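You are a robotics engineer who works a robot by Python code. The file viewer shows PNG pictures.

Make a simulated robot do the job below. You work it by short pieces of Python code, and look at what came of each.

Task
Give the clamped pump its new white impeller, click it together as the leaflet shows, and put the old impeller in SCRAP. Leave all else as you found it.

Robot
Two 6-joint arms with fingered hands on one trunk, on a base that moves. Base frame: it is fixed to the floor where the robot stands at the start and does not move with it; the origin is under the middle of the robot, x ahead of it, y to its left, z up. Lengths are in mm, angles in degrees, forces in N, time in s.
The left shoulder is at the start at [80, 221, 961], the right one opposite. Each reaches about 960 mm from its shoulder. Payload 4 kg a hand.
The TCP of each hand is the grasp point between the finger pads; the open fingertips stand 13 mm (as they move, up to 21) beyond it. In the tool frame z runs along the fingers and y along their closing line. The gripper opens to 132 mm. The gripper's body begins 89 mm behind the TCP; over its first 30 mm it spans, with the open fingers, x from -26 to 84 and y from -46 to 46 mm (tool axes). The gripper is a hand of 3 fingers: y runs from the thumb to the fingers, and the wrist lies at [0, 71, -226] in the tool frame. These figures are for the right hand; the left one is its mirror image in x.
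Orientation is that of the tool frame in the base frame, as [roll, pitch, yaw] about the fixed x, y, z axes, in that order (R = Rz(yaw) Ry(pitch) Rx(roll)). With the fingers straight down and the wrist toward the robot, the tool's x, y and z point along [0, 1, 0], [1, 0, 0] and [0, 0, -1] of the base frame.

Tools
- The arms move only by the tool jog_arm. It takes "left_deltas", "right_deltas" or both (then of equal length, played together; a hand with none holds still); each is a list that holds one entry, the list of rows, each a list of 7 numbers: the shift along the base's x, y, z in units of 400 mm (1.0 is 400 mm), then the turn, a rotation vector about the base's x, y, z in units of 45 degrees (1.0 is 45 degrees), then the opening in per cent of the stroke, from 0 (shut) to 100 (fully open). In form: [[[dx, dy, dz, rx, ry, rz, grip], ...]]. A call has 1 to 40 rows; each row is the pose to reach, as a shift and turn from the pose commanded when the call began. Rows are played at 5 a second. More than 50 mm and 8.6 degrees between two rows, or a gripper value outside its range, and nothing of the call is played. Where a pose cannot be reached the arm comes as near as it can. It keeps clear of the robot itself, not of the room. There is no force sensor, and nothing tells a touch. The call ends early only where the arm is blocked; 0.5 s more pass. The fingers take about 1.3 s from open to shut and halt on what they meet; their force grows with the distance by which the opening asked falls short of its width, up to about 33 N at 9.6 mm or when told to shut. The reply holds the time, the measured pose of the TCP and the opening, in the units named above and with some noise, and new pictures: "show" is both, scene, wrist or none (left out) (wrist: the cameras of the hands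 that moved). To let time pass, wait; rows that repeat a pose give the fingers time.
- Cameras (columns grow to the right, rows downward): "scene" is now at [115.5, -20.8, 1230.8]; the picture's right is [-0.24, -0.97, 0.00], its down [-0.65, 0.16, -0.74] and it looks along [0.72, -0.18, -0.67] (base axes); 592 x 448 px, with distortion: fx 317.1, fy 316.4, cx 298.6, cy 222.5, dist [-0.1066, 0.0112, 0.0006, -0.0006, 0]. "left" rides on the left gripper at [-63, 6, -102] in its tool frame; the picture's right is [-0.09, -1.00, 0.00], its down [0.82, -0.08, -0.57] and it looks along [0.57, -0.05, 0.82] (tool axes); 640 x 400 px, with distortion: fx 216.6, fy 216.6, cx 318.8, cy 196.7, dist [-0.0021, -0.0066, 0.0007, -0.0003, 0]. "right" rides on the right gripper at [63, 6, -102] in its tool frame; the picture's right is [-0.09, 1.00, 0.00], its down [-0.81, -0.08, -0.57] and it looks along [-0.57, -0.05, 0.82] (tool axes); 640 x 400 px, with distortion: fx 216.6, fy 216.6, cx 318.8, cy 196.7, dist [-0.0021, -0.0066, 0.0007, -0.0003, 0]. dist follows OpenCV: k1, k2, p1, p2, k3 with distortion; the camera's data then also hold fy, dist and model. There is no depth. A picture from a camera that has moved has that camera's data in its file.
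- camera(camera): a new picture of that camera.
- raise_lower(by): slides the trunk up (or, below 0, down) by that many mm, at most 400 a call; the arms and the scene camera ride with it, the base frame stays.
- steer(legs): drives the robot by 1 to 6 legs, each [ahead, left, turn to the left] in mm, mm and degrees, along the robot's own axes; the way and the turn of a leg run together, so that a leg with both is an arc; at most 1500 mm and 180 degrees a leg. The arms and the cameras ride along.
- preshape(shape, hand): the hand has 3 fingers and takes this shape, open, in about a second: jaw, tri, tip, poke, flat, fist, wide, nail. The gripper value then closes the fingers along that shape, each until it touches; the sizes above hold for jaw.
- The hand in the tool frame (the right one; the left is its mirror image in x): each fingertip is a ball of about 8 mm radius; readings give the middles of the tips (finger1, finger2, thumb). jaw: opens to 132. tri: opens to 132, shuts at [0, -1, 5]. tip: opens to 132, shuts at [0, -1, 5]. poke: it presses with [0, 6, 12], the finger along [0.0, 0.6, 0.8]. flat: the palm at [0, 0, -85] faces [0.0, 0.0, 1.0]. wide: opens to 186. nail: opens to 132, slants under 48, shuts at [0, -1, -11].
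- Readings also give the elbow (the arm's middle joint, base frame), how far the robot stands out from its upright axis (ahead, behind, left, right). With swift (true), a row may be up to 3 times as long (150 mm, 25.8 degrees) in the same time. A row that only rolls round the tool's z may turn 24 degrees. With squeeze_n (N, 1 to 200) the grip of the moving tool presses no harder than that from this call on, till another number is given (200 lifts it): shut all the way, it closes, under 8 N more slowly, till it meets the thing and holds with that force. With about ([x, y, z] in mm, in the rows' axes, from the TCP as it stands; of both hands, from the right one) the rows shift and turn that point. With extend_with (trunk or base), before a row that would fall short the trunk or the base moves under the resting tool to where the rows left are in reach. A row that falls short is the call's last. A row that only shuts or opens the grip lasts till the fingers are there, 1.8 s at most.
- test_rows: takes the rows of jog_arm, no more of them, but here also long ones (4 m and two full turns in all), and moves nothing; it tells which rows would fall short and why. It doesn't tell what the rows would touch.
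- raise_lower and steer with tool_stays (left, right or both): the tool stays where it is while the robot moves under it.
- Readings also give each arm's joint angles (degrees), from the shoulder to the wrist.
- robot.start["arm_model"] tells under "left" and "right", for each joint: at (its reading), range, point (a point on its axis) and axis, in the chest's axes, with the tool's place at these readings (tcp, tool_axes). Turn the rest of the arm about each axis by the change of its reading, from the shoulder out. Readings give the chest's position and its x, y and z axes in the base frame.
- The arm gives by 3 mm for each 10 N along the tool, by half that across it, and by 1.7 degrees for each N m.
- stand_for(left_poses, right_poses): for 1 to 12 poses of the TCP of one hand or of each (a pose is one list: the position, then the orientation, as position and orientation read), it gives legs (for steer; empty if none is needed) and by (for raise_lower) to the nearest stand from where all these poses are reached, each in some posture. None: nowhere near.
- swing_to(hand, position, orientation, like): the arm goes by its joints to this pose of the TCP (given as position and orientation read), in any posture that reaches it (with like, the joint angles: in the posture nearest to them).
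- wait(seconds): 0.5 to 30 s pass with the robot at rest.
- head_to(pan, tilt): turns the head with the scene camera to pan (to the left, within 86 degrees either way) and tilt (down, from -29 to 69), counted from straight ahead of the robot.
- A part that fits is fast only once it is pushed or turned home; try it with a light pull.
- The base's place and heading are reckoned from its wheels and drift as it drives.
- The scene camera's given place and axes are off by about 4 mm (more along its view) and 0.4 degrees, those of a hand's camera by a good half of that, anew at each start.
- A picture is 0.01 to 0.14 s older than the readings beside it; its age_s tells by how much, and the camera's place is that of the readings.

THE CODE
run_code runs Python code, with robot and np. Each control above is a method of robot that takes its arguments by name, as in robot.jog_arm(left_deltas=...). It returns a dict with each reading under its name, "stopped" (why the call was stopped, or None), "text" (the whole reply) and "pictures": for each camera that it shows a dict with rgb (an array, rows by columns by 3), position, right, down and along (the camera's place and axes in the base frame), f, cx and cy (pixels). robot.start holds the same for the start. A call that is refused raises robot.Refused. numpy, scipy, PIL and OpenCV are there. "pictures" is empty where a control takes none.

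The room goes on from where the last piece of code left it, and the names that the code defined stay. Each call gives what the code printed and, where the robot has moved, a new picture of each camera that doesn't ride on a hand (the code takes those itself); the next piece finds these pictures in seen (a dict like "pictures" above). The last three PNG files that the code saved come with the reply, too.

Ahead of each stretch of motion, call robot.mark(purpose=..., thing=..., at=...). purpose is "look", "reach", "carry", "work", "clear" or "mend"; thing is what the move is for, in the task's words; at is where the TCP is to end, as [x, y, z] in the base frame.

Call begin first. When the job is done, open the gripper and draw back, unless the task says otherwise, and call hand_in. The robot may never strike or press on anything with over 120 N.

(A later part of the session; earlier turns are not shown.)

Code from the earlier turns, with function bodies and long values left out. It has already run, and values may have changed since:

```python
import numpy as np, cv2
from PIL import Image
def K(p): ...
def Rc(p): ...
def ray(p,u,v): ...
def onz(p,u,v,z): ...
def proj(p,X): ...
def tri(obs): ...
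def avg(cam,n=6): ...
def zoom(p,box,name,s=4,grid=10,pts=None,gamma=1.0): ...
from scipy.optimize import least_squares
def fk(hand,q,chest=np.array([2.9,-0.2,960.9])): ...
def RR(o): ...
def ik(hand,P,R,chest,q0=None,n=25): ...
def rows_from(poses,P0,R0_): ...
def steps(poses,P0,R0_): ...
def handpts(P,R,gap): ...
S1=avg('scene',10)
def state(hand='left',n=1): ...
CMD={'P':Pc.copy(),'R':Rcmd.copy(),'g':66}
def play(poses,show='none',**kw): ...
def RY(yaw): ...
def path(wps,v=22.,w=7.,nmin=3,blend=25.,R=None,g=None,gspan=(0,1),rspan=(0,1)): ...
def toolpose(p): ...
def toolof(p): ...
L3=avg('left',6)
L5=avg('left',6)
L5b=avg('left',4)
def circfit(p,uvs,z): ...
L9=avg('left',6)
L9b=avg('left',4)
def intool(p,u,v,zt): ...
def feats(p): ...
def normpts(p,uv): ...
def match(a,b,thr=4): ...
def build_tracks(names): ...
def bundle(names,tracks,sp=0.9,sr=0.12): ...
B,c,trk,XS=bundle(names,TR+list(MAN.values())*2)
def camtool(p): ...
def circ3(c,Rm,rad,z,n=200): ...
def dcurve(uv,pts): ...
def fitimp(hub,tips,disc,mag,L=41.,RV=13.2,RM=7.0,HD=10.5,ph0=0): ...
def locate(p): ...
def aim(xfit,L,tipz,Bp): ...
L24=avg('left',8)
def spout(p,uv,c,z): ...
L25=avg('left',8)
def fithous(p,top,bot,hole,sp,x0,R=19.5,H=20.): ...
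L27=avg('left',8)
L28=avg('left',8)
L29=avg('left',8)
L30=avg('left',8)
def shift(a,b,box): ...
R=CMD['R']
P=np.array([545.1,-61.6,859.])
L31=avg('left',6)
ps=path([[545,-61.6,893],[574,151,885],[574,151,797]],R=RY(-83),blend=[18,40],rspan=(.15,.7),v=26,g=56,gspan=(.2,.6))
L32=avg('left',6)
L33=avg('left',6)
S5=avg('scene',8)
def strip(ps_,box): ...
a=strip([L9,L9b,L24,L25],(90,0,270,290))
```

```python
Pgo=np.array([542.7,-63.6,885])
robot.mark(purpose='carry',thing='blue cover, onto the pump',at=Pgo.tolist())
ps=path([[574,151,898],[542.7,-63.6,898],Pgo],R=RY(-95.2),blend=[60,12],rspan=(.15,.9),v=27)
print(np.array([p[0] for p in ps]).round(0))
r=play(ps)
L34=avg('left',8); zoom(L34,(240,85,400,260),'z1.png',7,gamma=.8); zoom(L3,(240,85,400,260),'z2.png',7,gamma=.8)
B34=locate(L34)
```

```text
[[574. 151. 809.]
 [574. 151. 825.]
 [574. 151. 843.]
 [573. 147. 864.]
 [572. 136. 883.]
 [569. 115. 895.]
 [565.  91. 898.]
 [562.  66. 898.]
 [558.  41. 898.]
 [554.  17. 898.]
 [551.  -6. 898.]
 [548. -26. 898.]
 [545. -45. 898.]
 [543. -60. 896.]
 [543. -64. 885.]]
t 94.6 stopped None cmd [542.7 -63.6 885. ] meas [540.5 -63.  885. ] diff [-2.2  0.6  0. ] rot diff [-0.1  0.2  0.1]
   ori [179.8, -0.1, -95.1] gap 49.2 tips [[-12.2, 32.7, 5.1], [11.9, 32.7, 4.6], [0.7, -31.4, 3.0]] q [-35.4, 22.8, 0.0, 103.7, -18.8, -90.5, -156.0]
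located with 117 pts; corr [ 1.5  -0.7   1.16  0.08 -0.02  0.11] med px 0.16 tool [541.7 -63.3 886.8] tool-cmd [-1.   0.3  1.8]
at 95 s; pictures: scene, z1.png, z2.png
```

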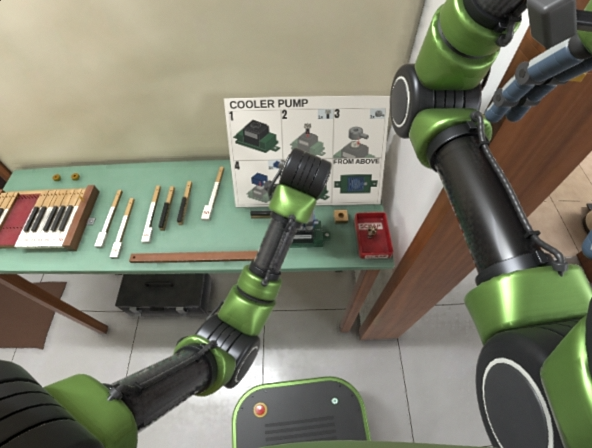

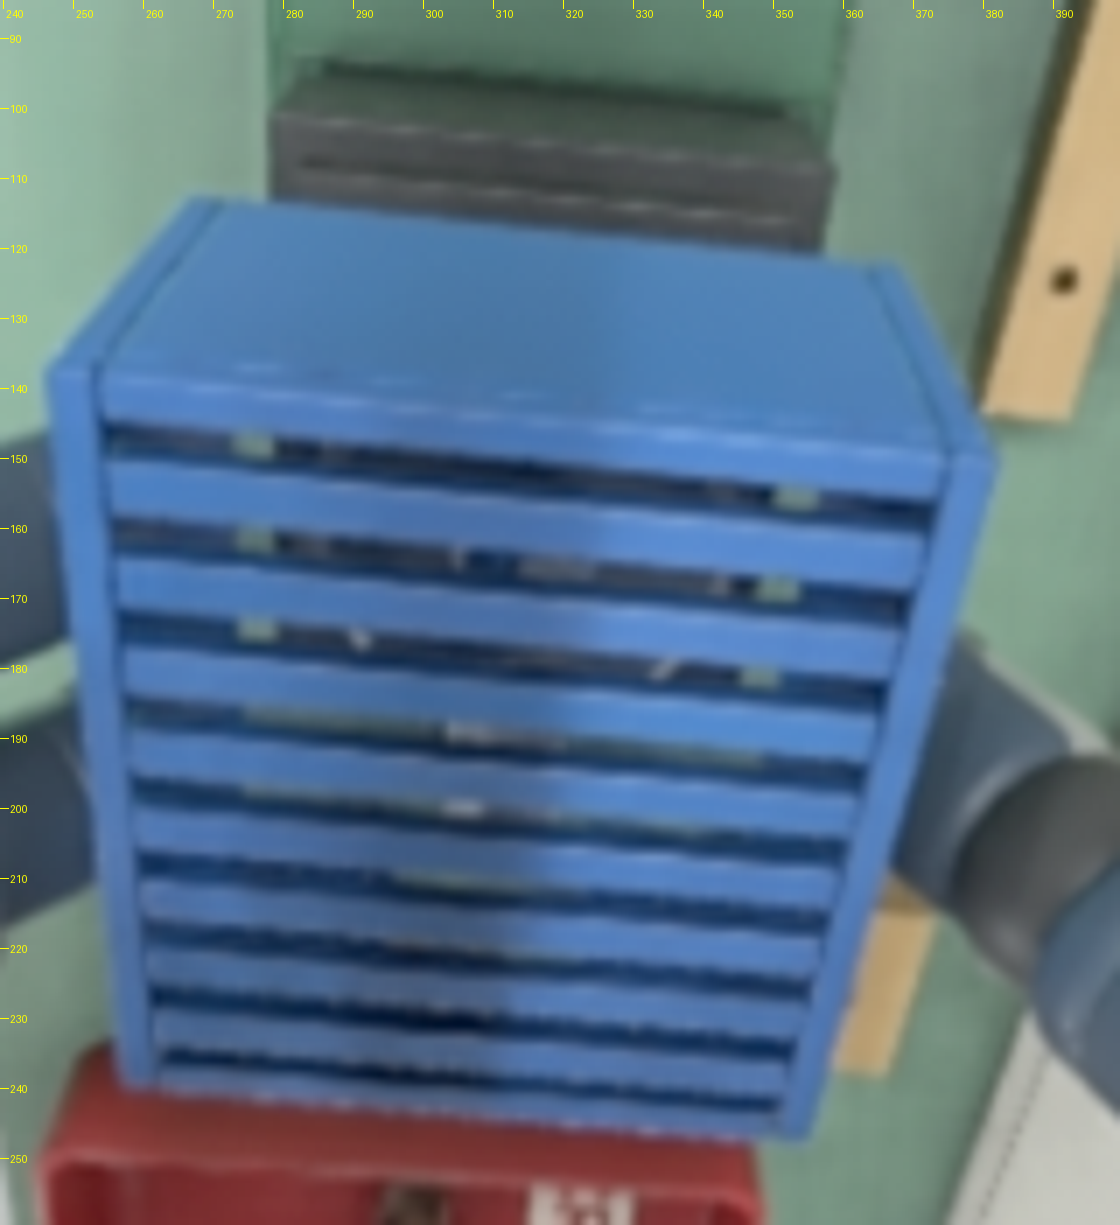

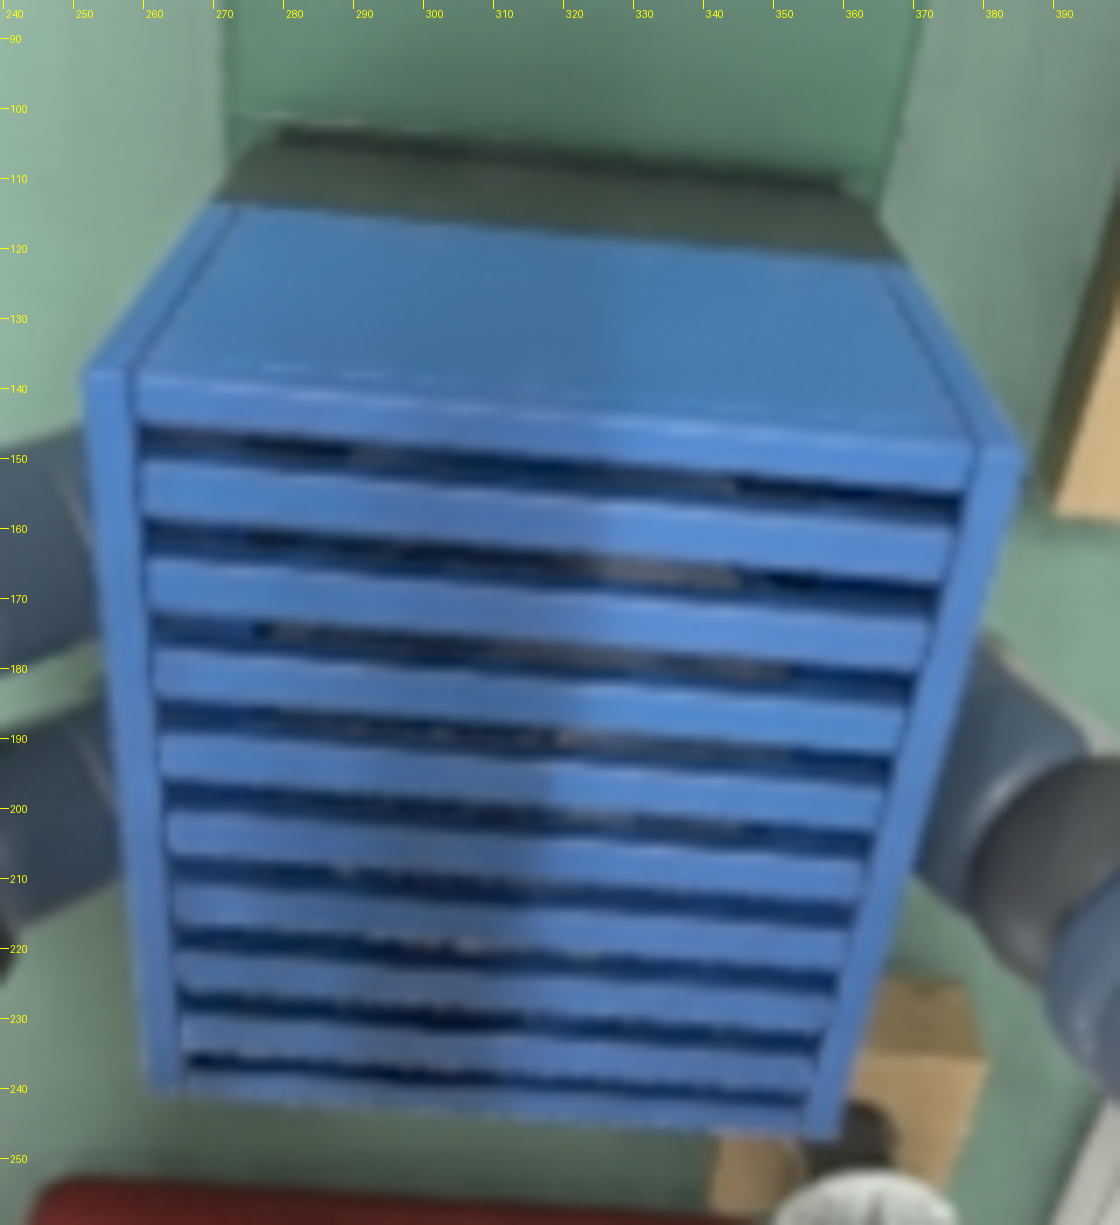

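```python
def boxpts(W,Ln,H):  # FL,FR,BR,BL top; FL,BL bottom (frame at bottom centre)
    return np.array([[-W/2,Ln/2,H],[-W/2,-Ln/2,H],[W/2,-Ln/2,H],[W/2,Ln/2,H],[-W/2,Ln/2,0],[W/2,Ln/2,0]])
uv3=np.array([(251.2,137.2),(260,240.6),(359.3,247.4),(385.8,149),(269.7,113.2),(368.6,122.2)])
uv34=np.array([(246.3,136.8),(256.2,239.9),(355.3,247.4),(382.2,149.3),(266.8,112.5),(367.2,122.3)])
def f(x): return (proj(B['L3'],boxpts(*x[:3])@RR([0,0,x[5]]).T+[x[3],x[4],837.7])-uv3).ravel()
s=least_squares(f,[53,57,36,538.7,-60.7,-5]); dims=s.x[:3]; print(s.x.round(2),s.fun.round(1))
def fitbox(p,uv,z0):
    def f(x): return (proj(p,boxpts(*dims)@RR(x[3:]).T+x[:3])-uv).ravel()
    s=least_squares(f,[538.7,-60.7,z0,0,0,-5]); print(s.x.round(2),s.fun.round(1)); return s.x
c3=fitbox(B['L3'],uv3,837.7); c34=fitbox(B34,uv34,870)
print('delta',(c3-c34).round(2))
print('body from L34',[onz(B34,*uv,837.7).round(1) for uv in [(278,100.7),(359,107.5)]],' cover edge',(boxpts(*dims)[4:]@RR(c34[3:]).T+c34[:3]).round(1))
```

```text
[ 53.2   57.09  36.95 538.62 -60.41  -5.06] [-0.3  0.3  0.7  0.1 -0.8 -0.4  0.3  0.3 -0.3 -0.3  0.4 -0.2]
[ 5.3865e+02 -6.0670e+01  8.3769e+02 -5.2000e-01 -1.0000e-01 -5.0200e+00] [-0.2 -0.1  0.6  0.3 -0.7 -0.1  0.1 -0.2 -0.1  0.   0.3  0.2]
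[ 5.3813e+02 -5.9870e+01  8.7068e+02 -8.0000e-02 -7.7000e-01 -5.1100e+00] [-0.  -0.3  0.7  0.2 -0.3  0.4 -0.1  0.2  0.1 -0.3 -0.4 -0.1]
delta [  0.52  -0.8  -32.99  -0.44   0.67   0.08]
body from L34 [array([514.7, -29.9, 837.7]), array([567.9, -33.9, 837.7])]  cover edge [[514.2 -29.1 870.3]
 [567.2 -33.8 871. ]]
at 95 s; pictures: none, as the robot has not moved
```

```python
dR=RR([-0.3,0,-5.02])@RR(c34[3:]).T
Pt=toolof(B34)[0]
Pnew=np.array([538.65,-60.65,c34[2]])+dR@(Pt-c34[:3])
P=CMD['P']+(Pnew-Pt); R=dR@CMD['R']; print(P)
robot.mark(purpose='carry',thing='blue cover, onto the pump',at=(P+[0,0,-32.5]).tolist())
r=play([(P+[0,0,-dz],R,0) for dz in (3,8,14,20,25,28.5,31,32.5)])
L35=avg('left',8); zoom(L35,(240,85,400,260),'z1.png',7,gamma=.8)
B35=locate(L35)
```

```text
[543.44603512 -64.32856972 884.95881257]
t 96.5 stopped None cmd [543.4 -64.3 852.5] meas [542.5 -63.7 853.6] diff [-0.9  0.6  1.1] rot diff [-0.4  0.1 -0.1]
   ori [179.2, -0.6, -95.2] gap 49.2 tips [[-12.2, 32.7, 5.1], [11.9, 32.7, 4.6], [0.7, -31.4, 3.0]] q [-35.2, 20.9, 0.0, 100.8, -18.1, -86.2, -154.4]
located with 98 pts; corr [-0.61 -0.69 -0.56 -0.05 -0.03 -0.07] med px 0.19 tool [542.2 -64.5 854.3] tool-cmd [-1.3 -0.2  1.9]
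at 97 s; pictures: scene, z1.png
```

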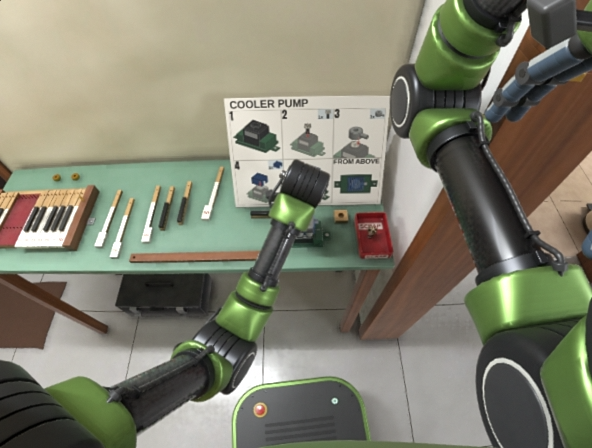

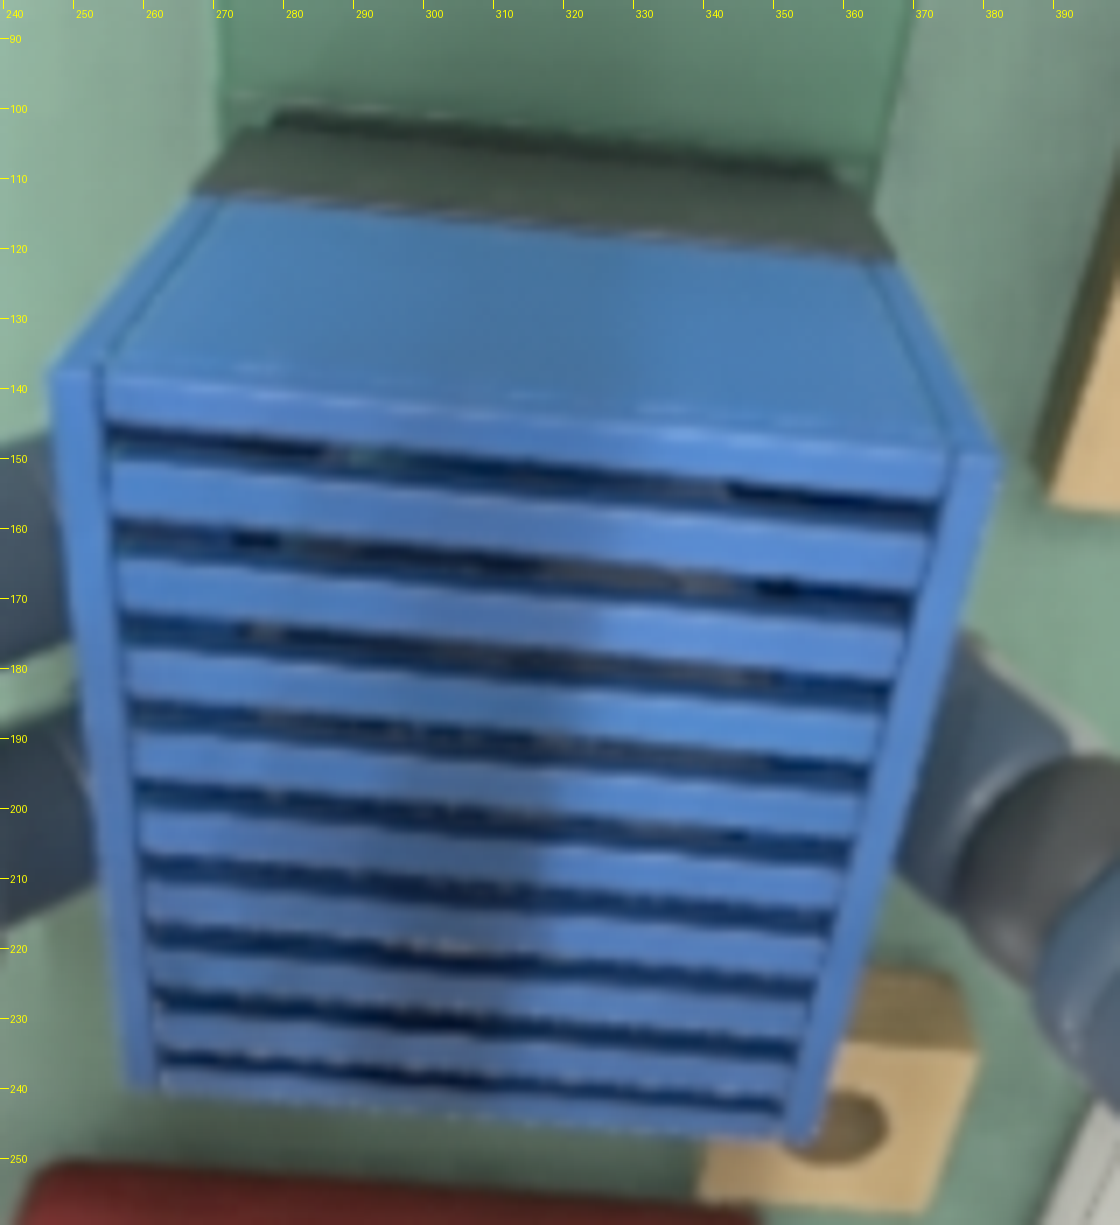

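```python
P=CMD['P'].copy(); R=CMD['R']; SEAT_C=P.copy()
robot.mark(purpose='work',thing='blue cover: click it home',at=(P+[0,0,-1]).tolist())
r=play([(P+[0,0.2,-dz],R,0) for dz in (2,4.5,7,9.5,9.5)])
L36=avg('left',8); zoom(L36,(240,85,400,260),'z1.png',7,gamma=.8)
B36=locate(L36)
```

```text
t 97.6 stopped None cmd [543.4 -64.1 843. ] meas [543.6 -64.4 853.1] diff [ 0.2 -0.3 10.1] rot diff [-0.5 -0.1 -0.1]
   ori [179.4, -0.7, -95.2] gap 49.3 tips [[-12.2, 32.7, 5.1], [11.4, 33.5, 3.2], [0.7, -31.4, 3.0]] q [-35.0, 20.8, 0.0, 100.4, -17.9, -85.6, -154.3]
located with 93 pts; corr [-0.38  0.14  1.   -0.02  0.03  0.03] med px 0.19 tool [542.  -64.1 852.9] tool-cmd [-1.4  0.  10. ]
at 98 s; pictures: scene, z1.png
```

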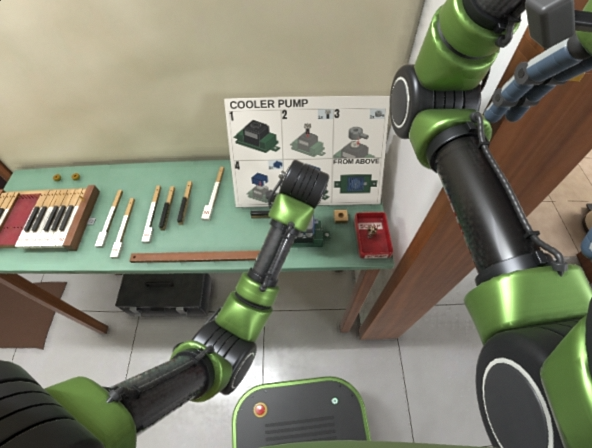

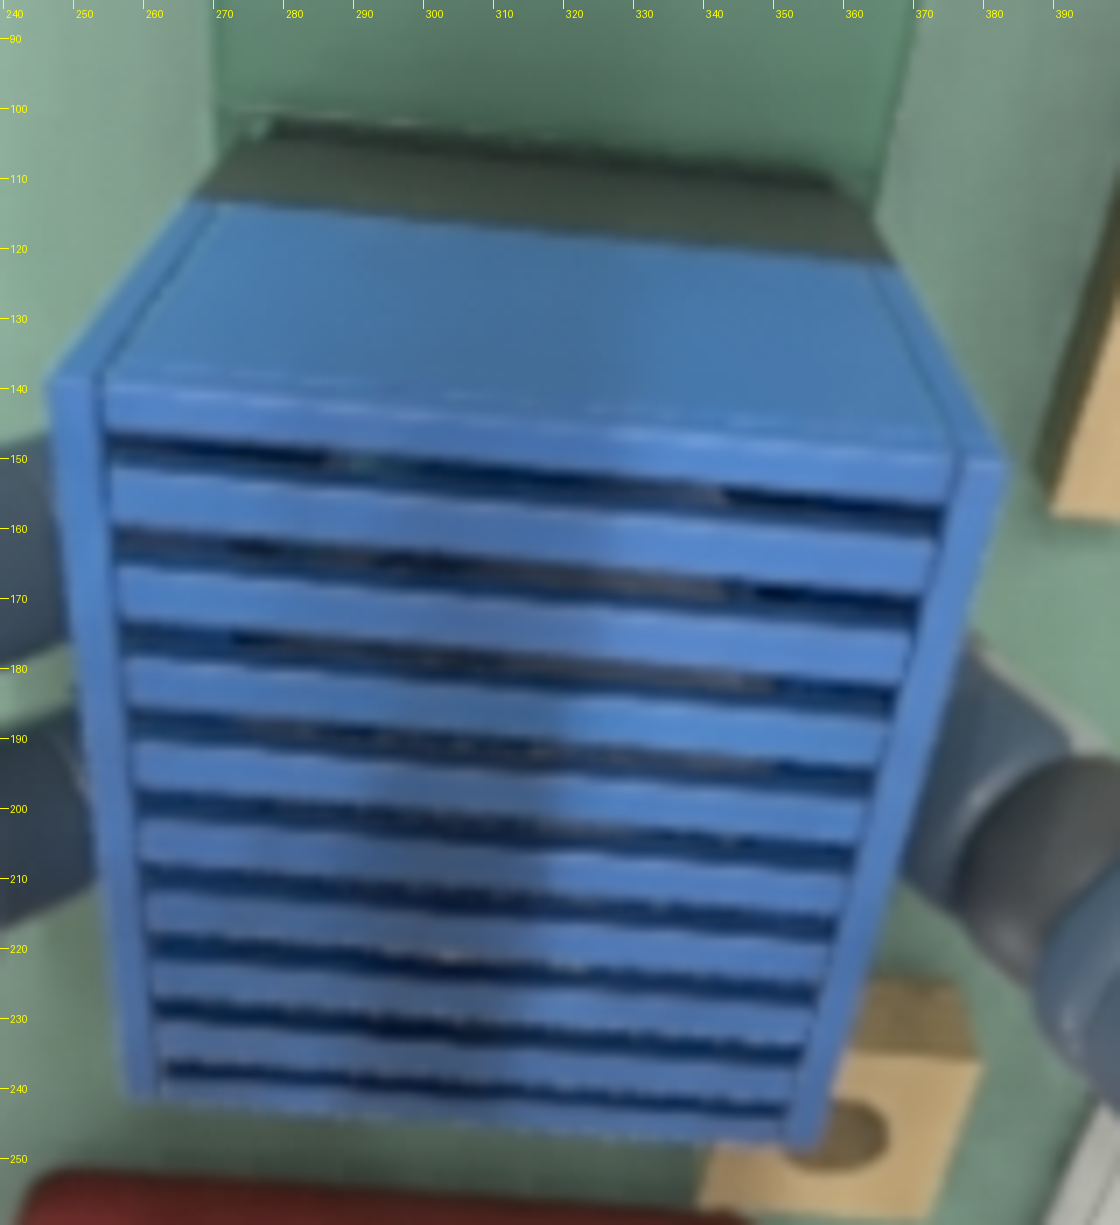

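```python
c36=fitbox(B36,np.array([(246.3,138.5),(257,241.6),(356.2,248.6),(383.4,150.2),(267.2,112.8),(367.8,122.6)]),837.7)
R=CMD['R']; P=CMD['P'].copy()
robot.mark(purpose='work',thing='blue cover: try it with a light pull',at=[P[0],P[1],855.5])
r=play([(np.array([P[0],P[1],z]),R,0) for z in (847,851,854,855.5,855.5)])
L37=avg('left',8); zoom(L37,(240,85,400,260),'z1.png',7,gamma=.8)
B37=locate(L37)
print('cover',shift(L36,L37,(262,125,370,235)),'clamp',shift(L36,L37,(265,10,380,100)))
```

```text
[ 5.3868e+02 -6.0800e+01  8.3768e+02 -4.0000e-01 -2.9000e-01 -4.8300e+00] [-0.  -0.4  0.5 -0.  -0.1  0.2 -0.   0.3 -0.3  0.1 -0.1 -0.1]
t 98.7 stopped None cmd [543.4 -64.1 855.5] meas [542.9 -63.5 852.7] diff [-0.5  0.6 -2.8] rot diff [-0.2  0.5  0. ]
   ori [178.8, -0.5, -95.1] gap 48.9 tips [[-12.2, 32.7, 5.1], [12.6, 32.3, 4.3], [0.7, -31.4, 3.0]] q [-35.1, 21.0, 0.0, 100.7, -18.0, -86.6, -154.5]
located with 91 pts; corr [ 1.43 -0.3  -0.37 -0.09  0.07  0.14] med px 0.18 tool [542.1 -64.1 854.2] tool-cmd [-1.3  0.  -1.3]
cover (array([ 0.75, -1.62]), 0.9831, 0.989) clamp (array([0.66, 0.36]), 0.9873, 0.997)
at 99 s; pictures: scene, z1.png
```

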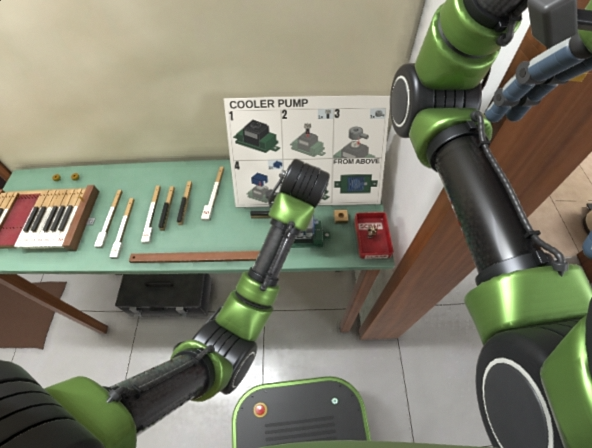

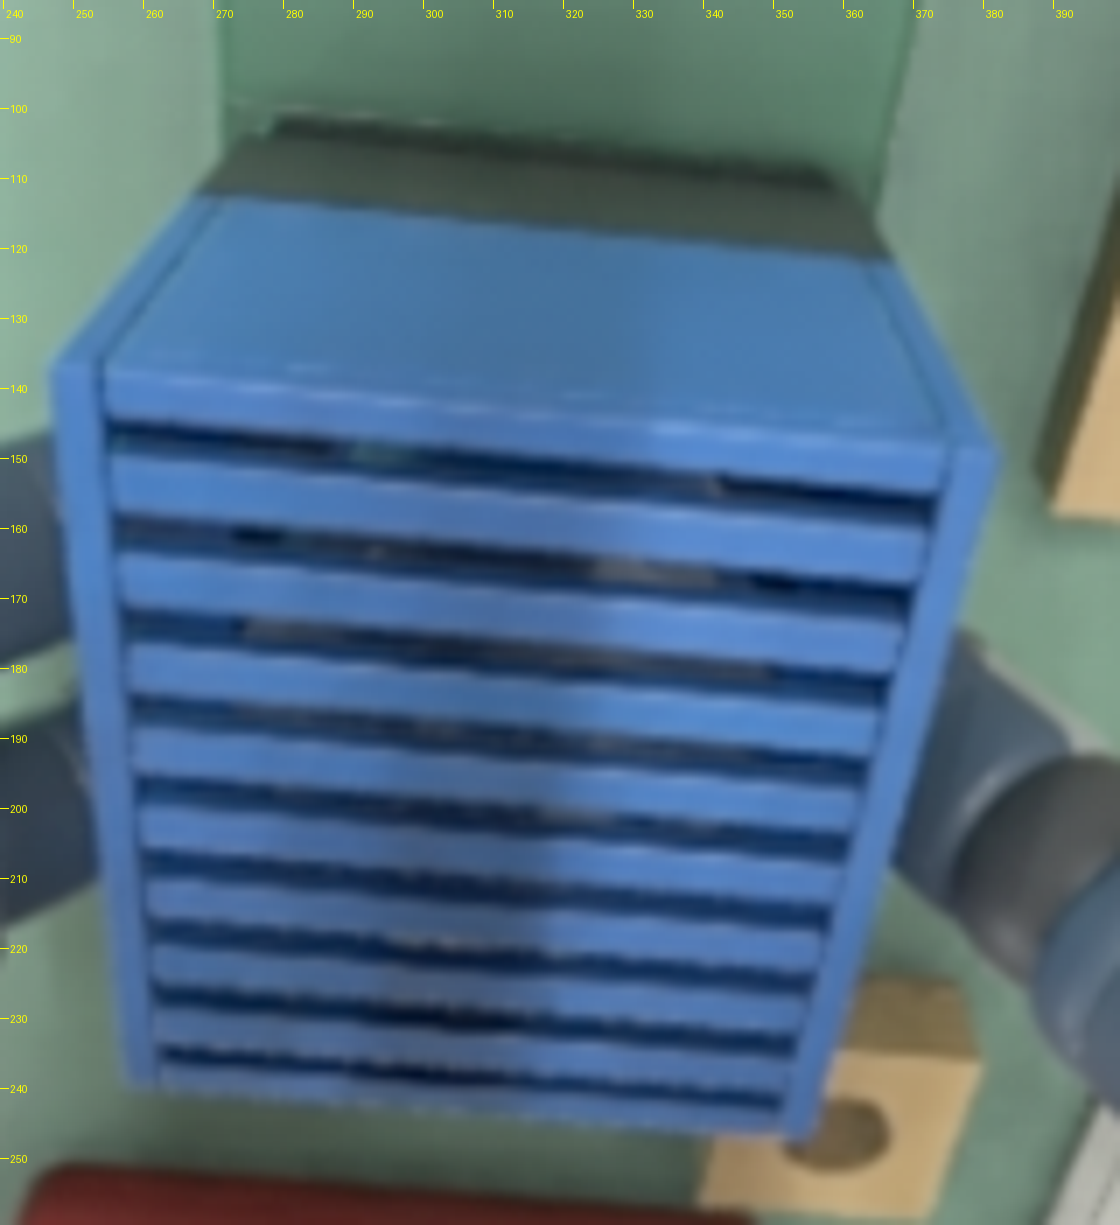

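```python
R=CMD['R']; P=CMD['P'].copy(); P[2]=853
robot.mark(purpose='clear',thing='blue cover and pump',at=[485,50,940])
r=play([(P,R,0),(P,R,66)])
ps=path([[P[0],P[1],925],[485,50,940]],R=RY(-86),blend=30,rspan=(.4,1),v=26,g=100,gspan=(.4,1))
print(robot.test_rows(left_deltas=[rows_from(ps,CMD['P'],CMD['R'])])['text'])
r=play(ps)
L38=avg('left',8); Image.fromarray(L38['rgb']).resize((1280,800),Image.BICUBIC).save('l.png')
S6=avg('scene',8)
a=np.vstack([S1['rgb'][180:280,230:410],S6['rgb'][180:280,230:410]]); Image.fromarray(a).resize((1080,1200),Image.BICUBIC).save('z1.png')
```

```text
t 100.6 stopped None cmd [543.4 -64.1 853. ] meas [542.9 -64.1 853.6] diff [-0.5  0.   0.6] rot diff [-0.3  0.1 -0.1]
   ori [179.2, -0.5, -95.2] gap 86.2 tips [[-12.5, 50.6, 5.1], [12.3, 50.9, 4.8], [0.3, -51.8, 4.6]] q [-35.1, 20.9, 0.0, 100.8, -18.1, -86.3, -154.4]
every row is in reach
left fingertips at the last pose, as now bent (base frame): [[432.0, 59.0, 935.0], [434.0, 35.0, 935.0], [535.0, 54.0, 936.0]]
t 103.1 stopped None cmd [485.  50. 940.] meas [483.6  51.  941.2] diff [-1.4  1.   1.2] rot diff [-0.2 -0.1  0.1]
   ori [-179.9, -0.2, -85.9] gap 132.1 tips [[-12.2, 73.7, 5.3], [13.1, 74.6, 5.0], [-0.1, -75.9, 4.1]] q [-27.8, 15.3, 0.0, 127.3, -20.5, -105.9, -160.3]
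at 103 s; pictures: scene, l.png, z1.png
```

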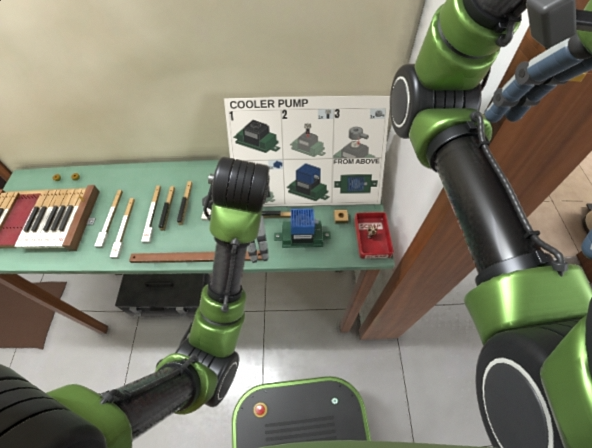

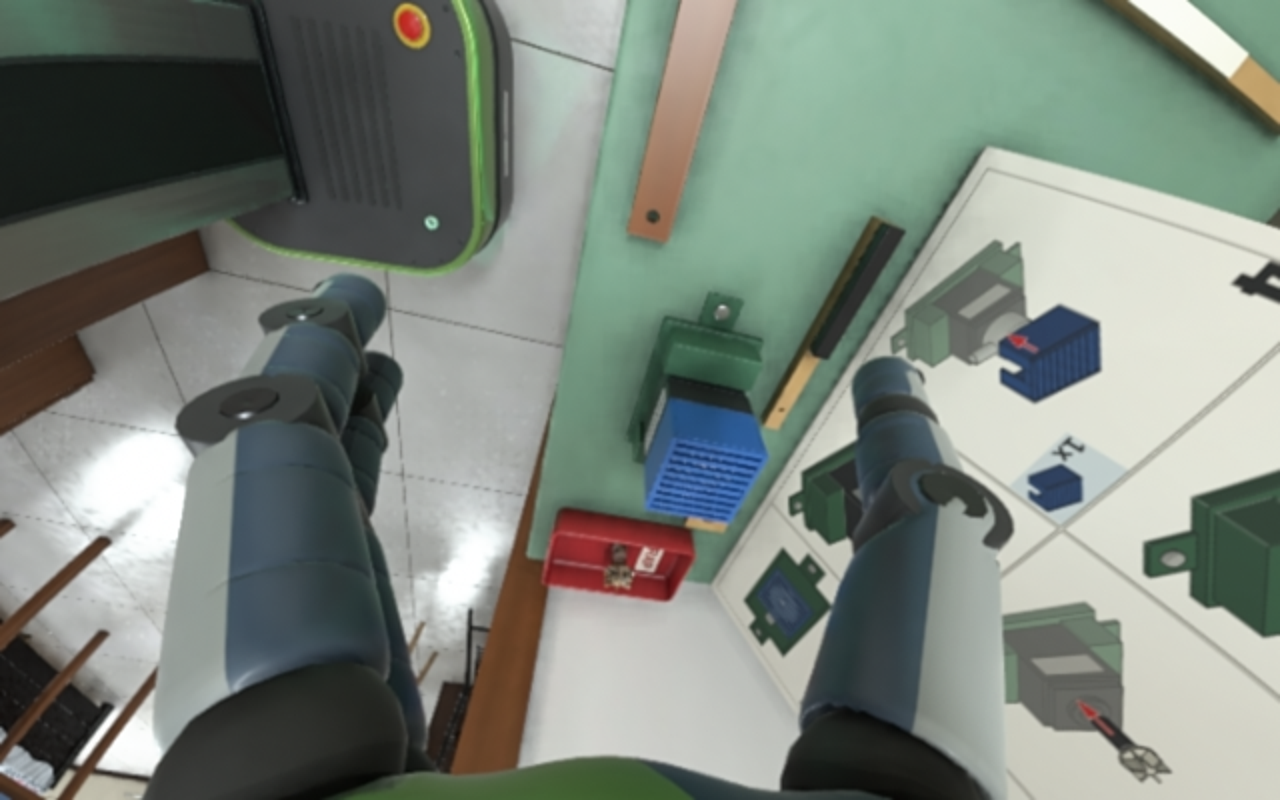

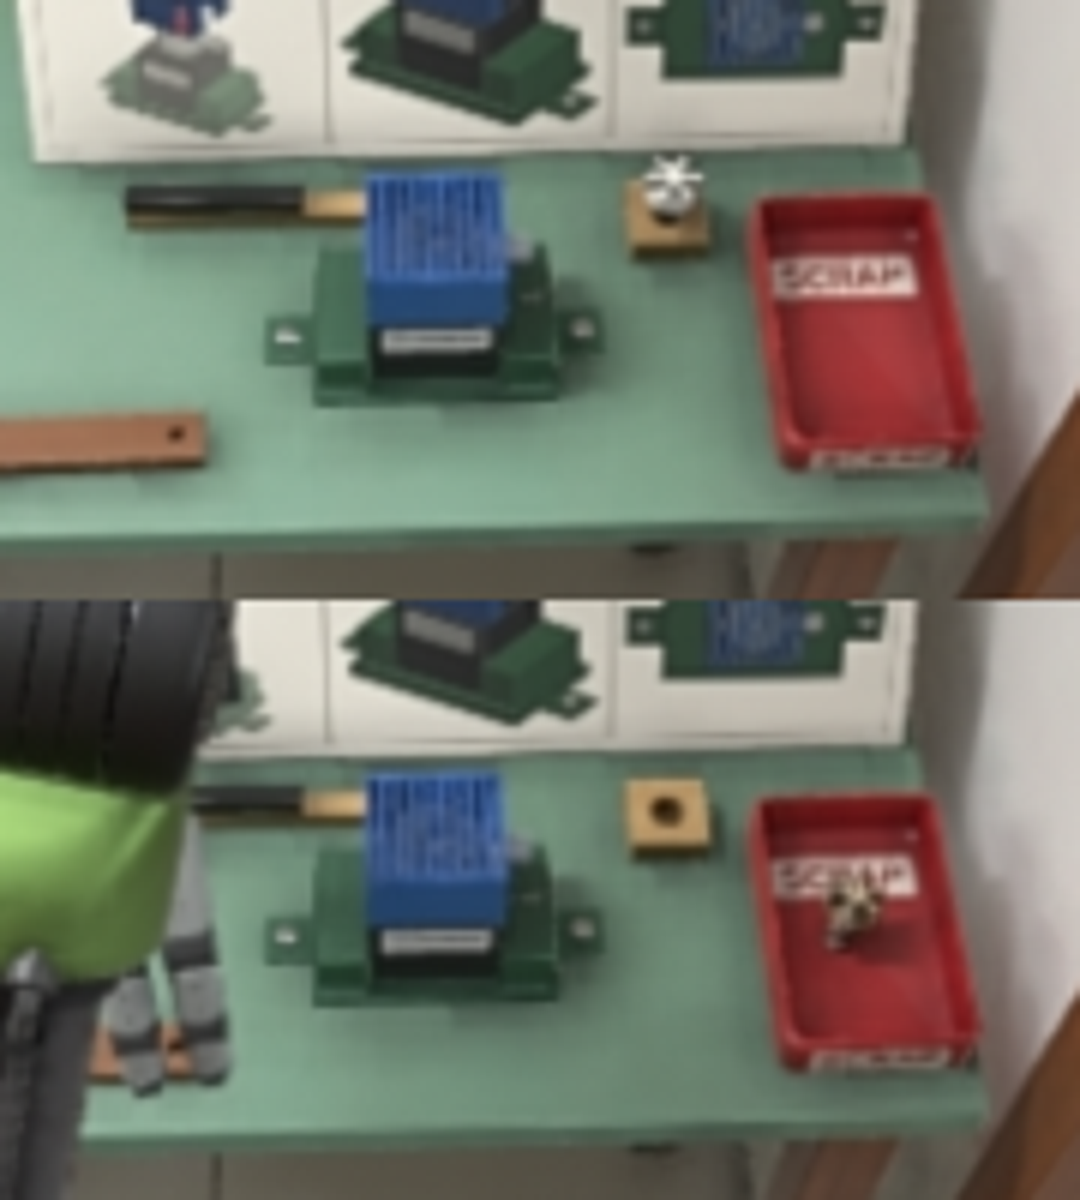

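Request:
hand_in()

```text
Handed in.
```

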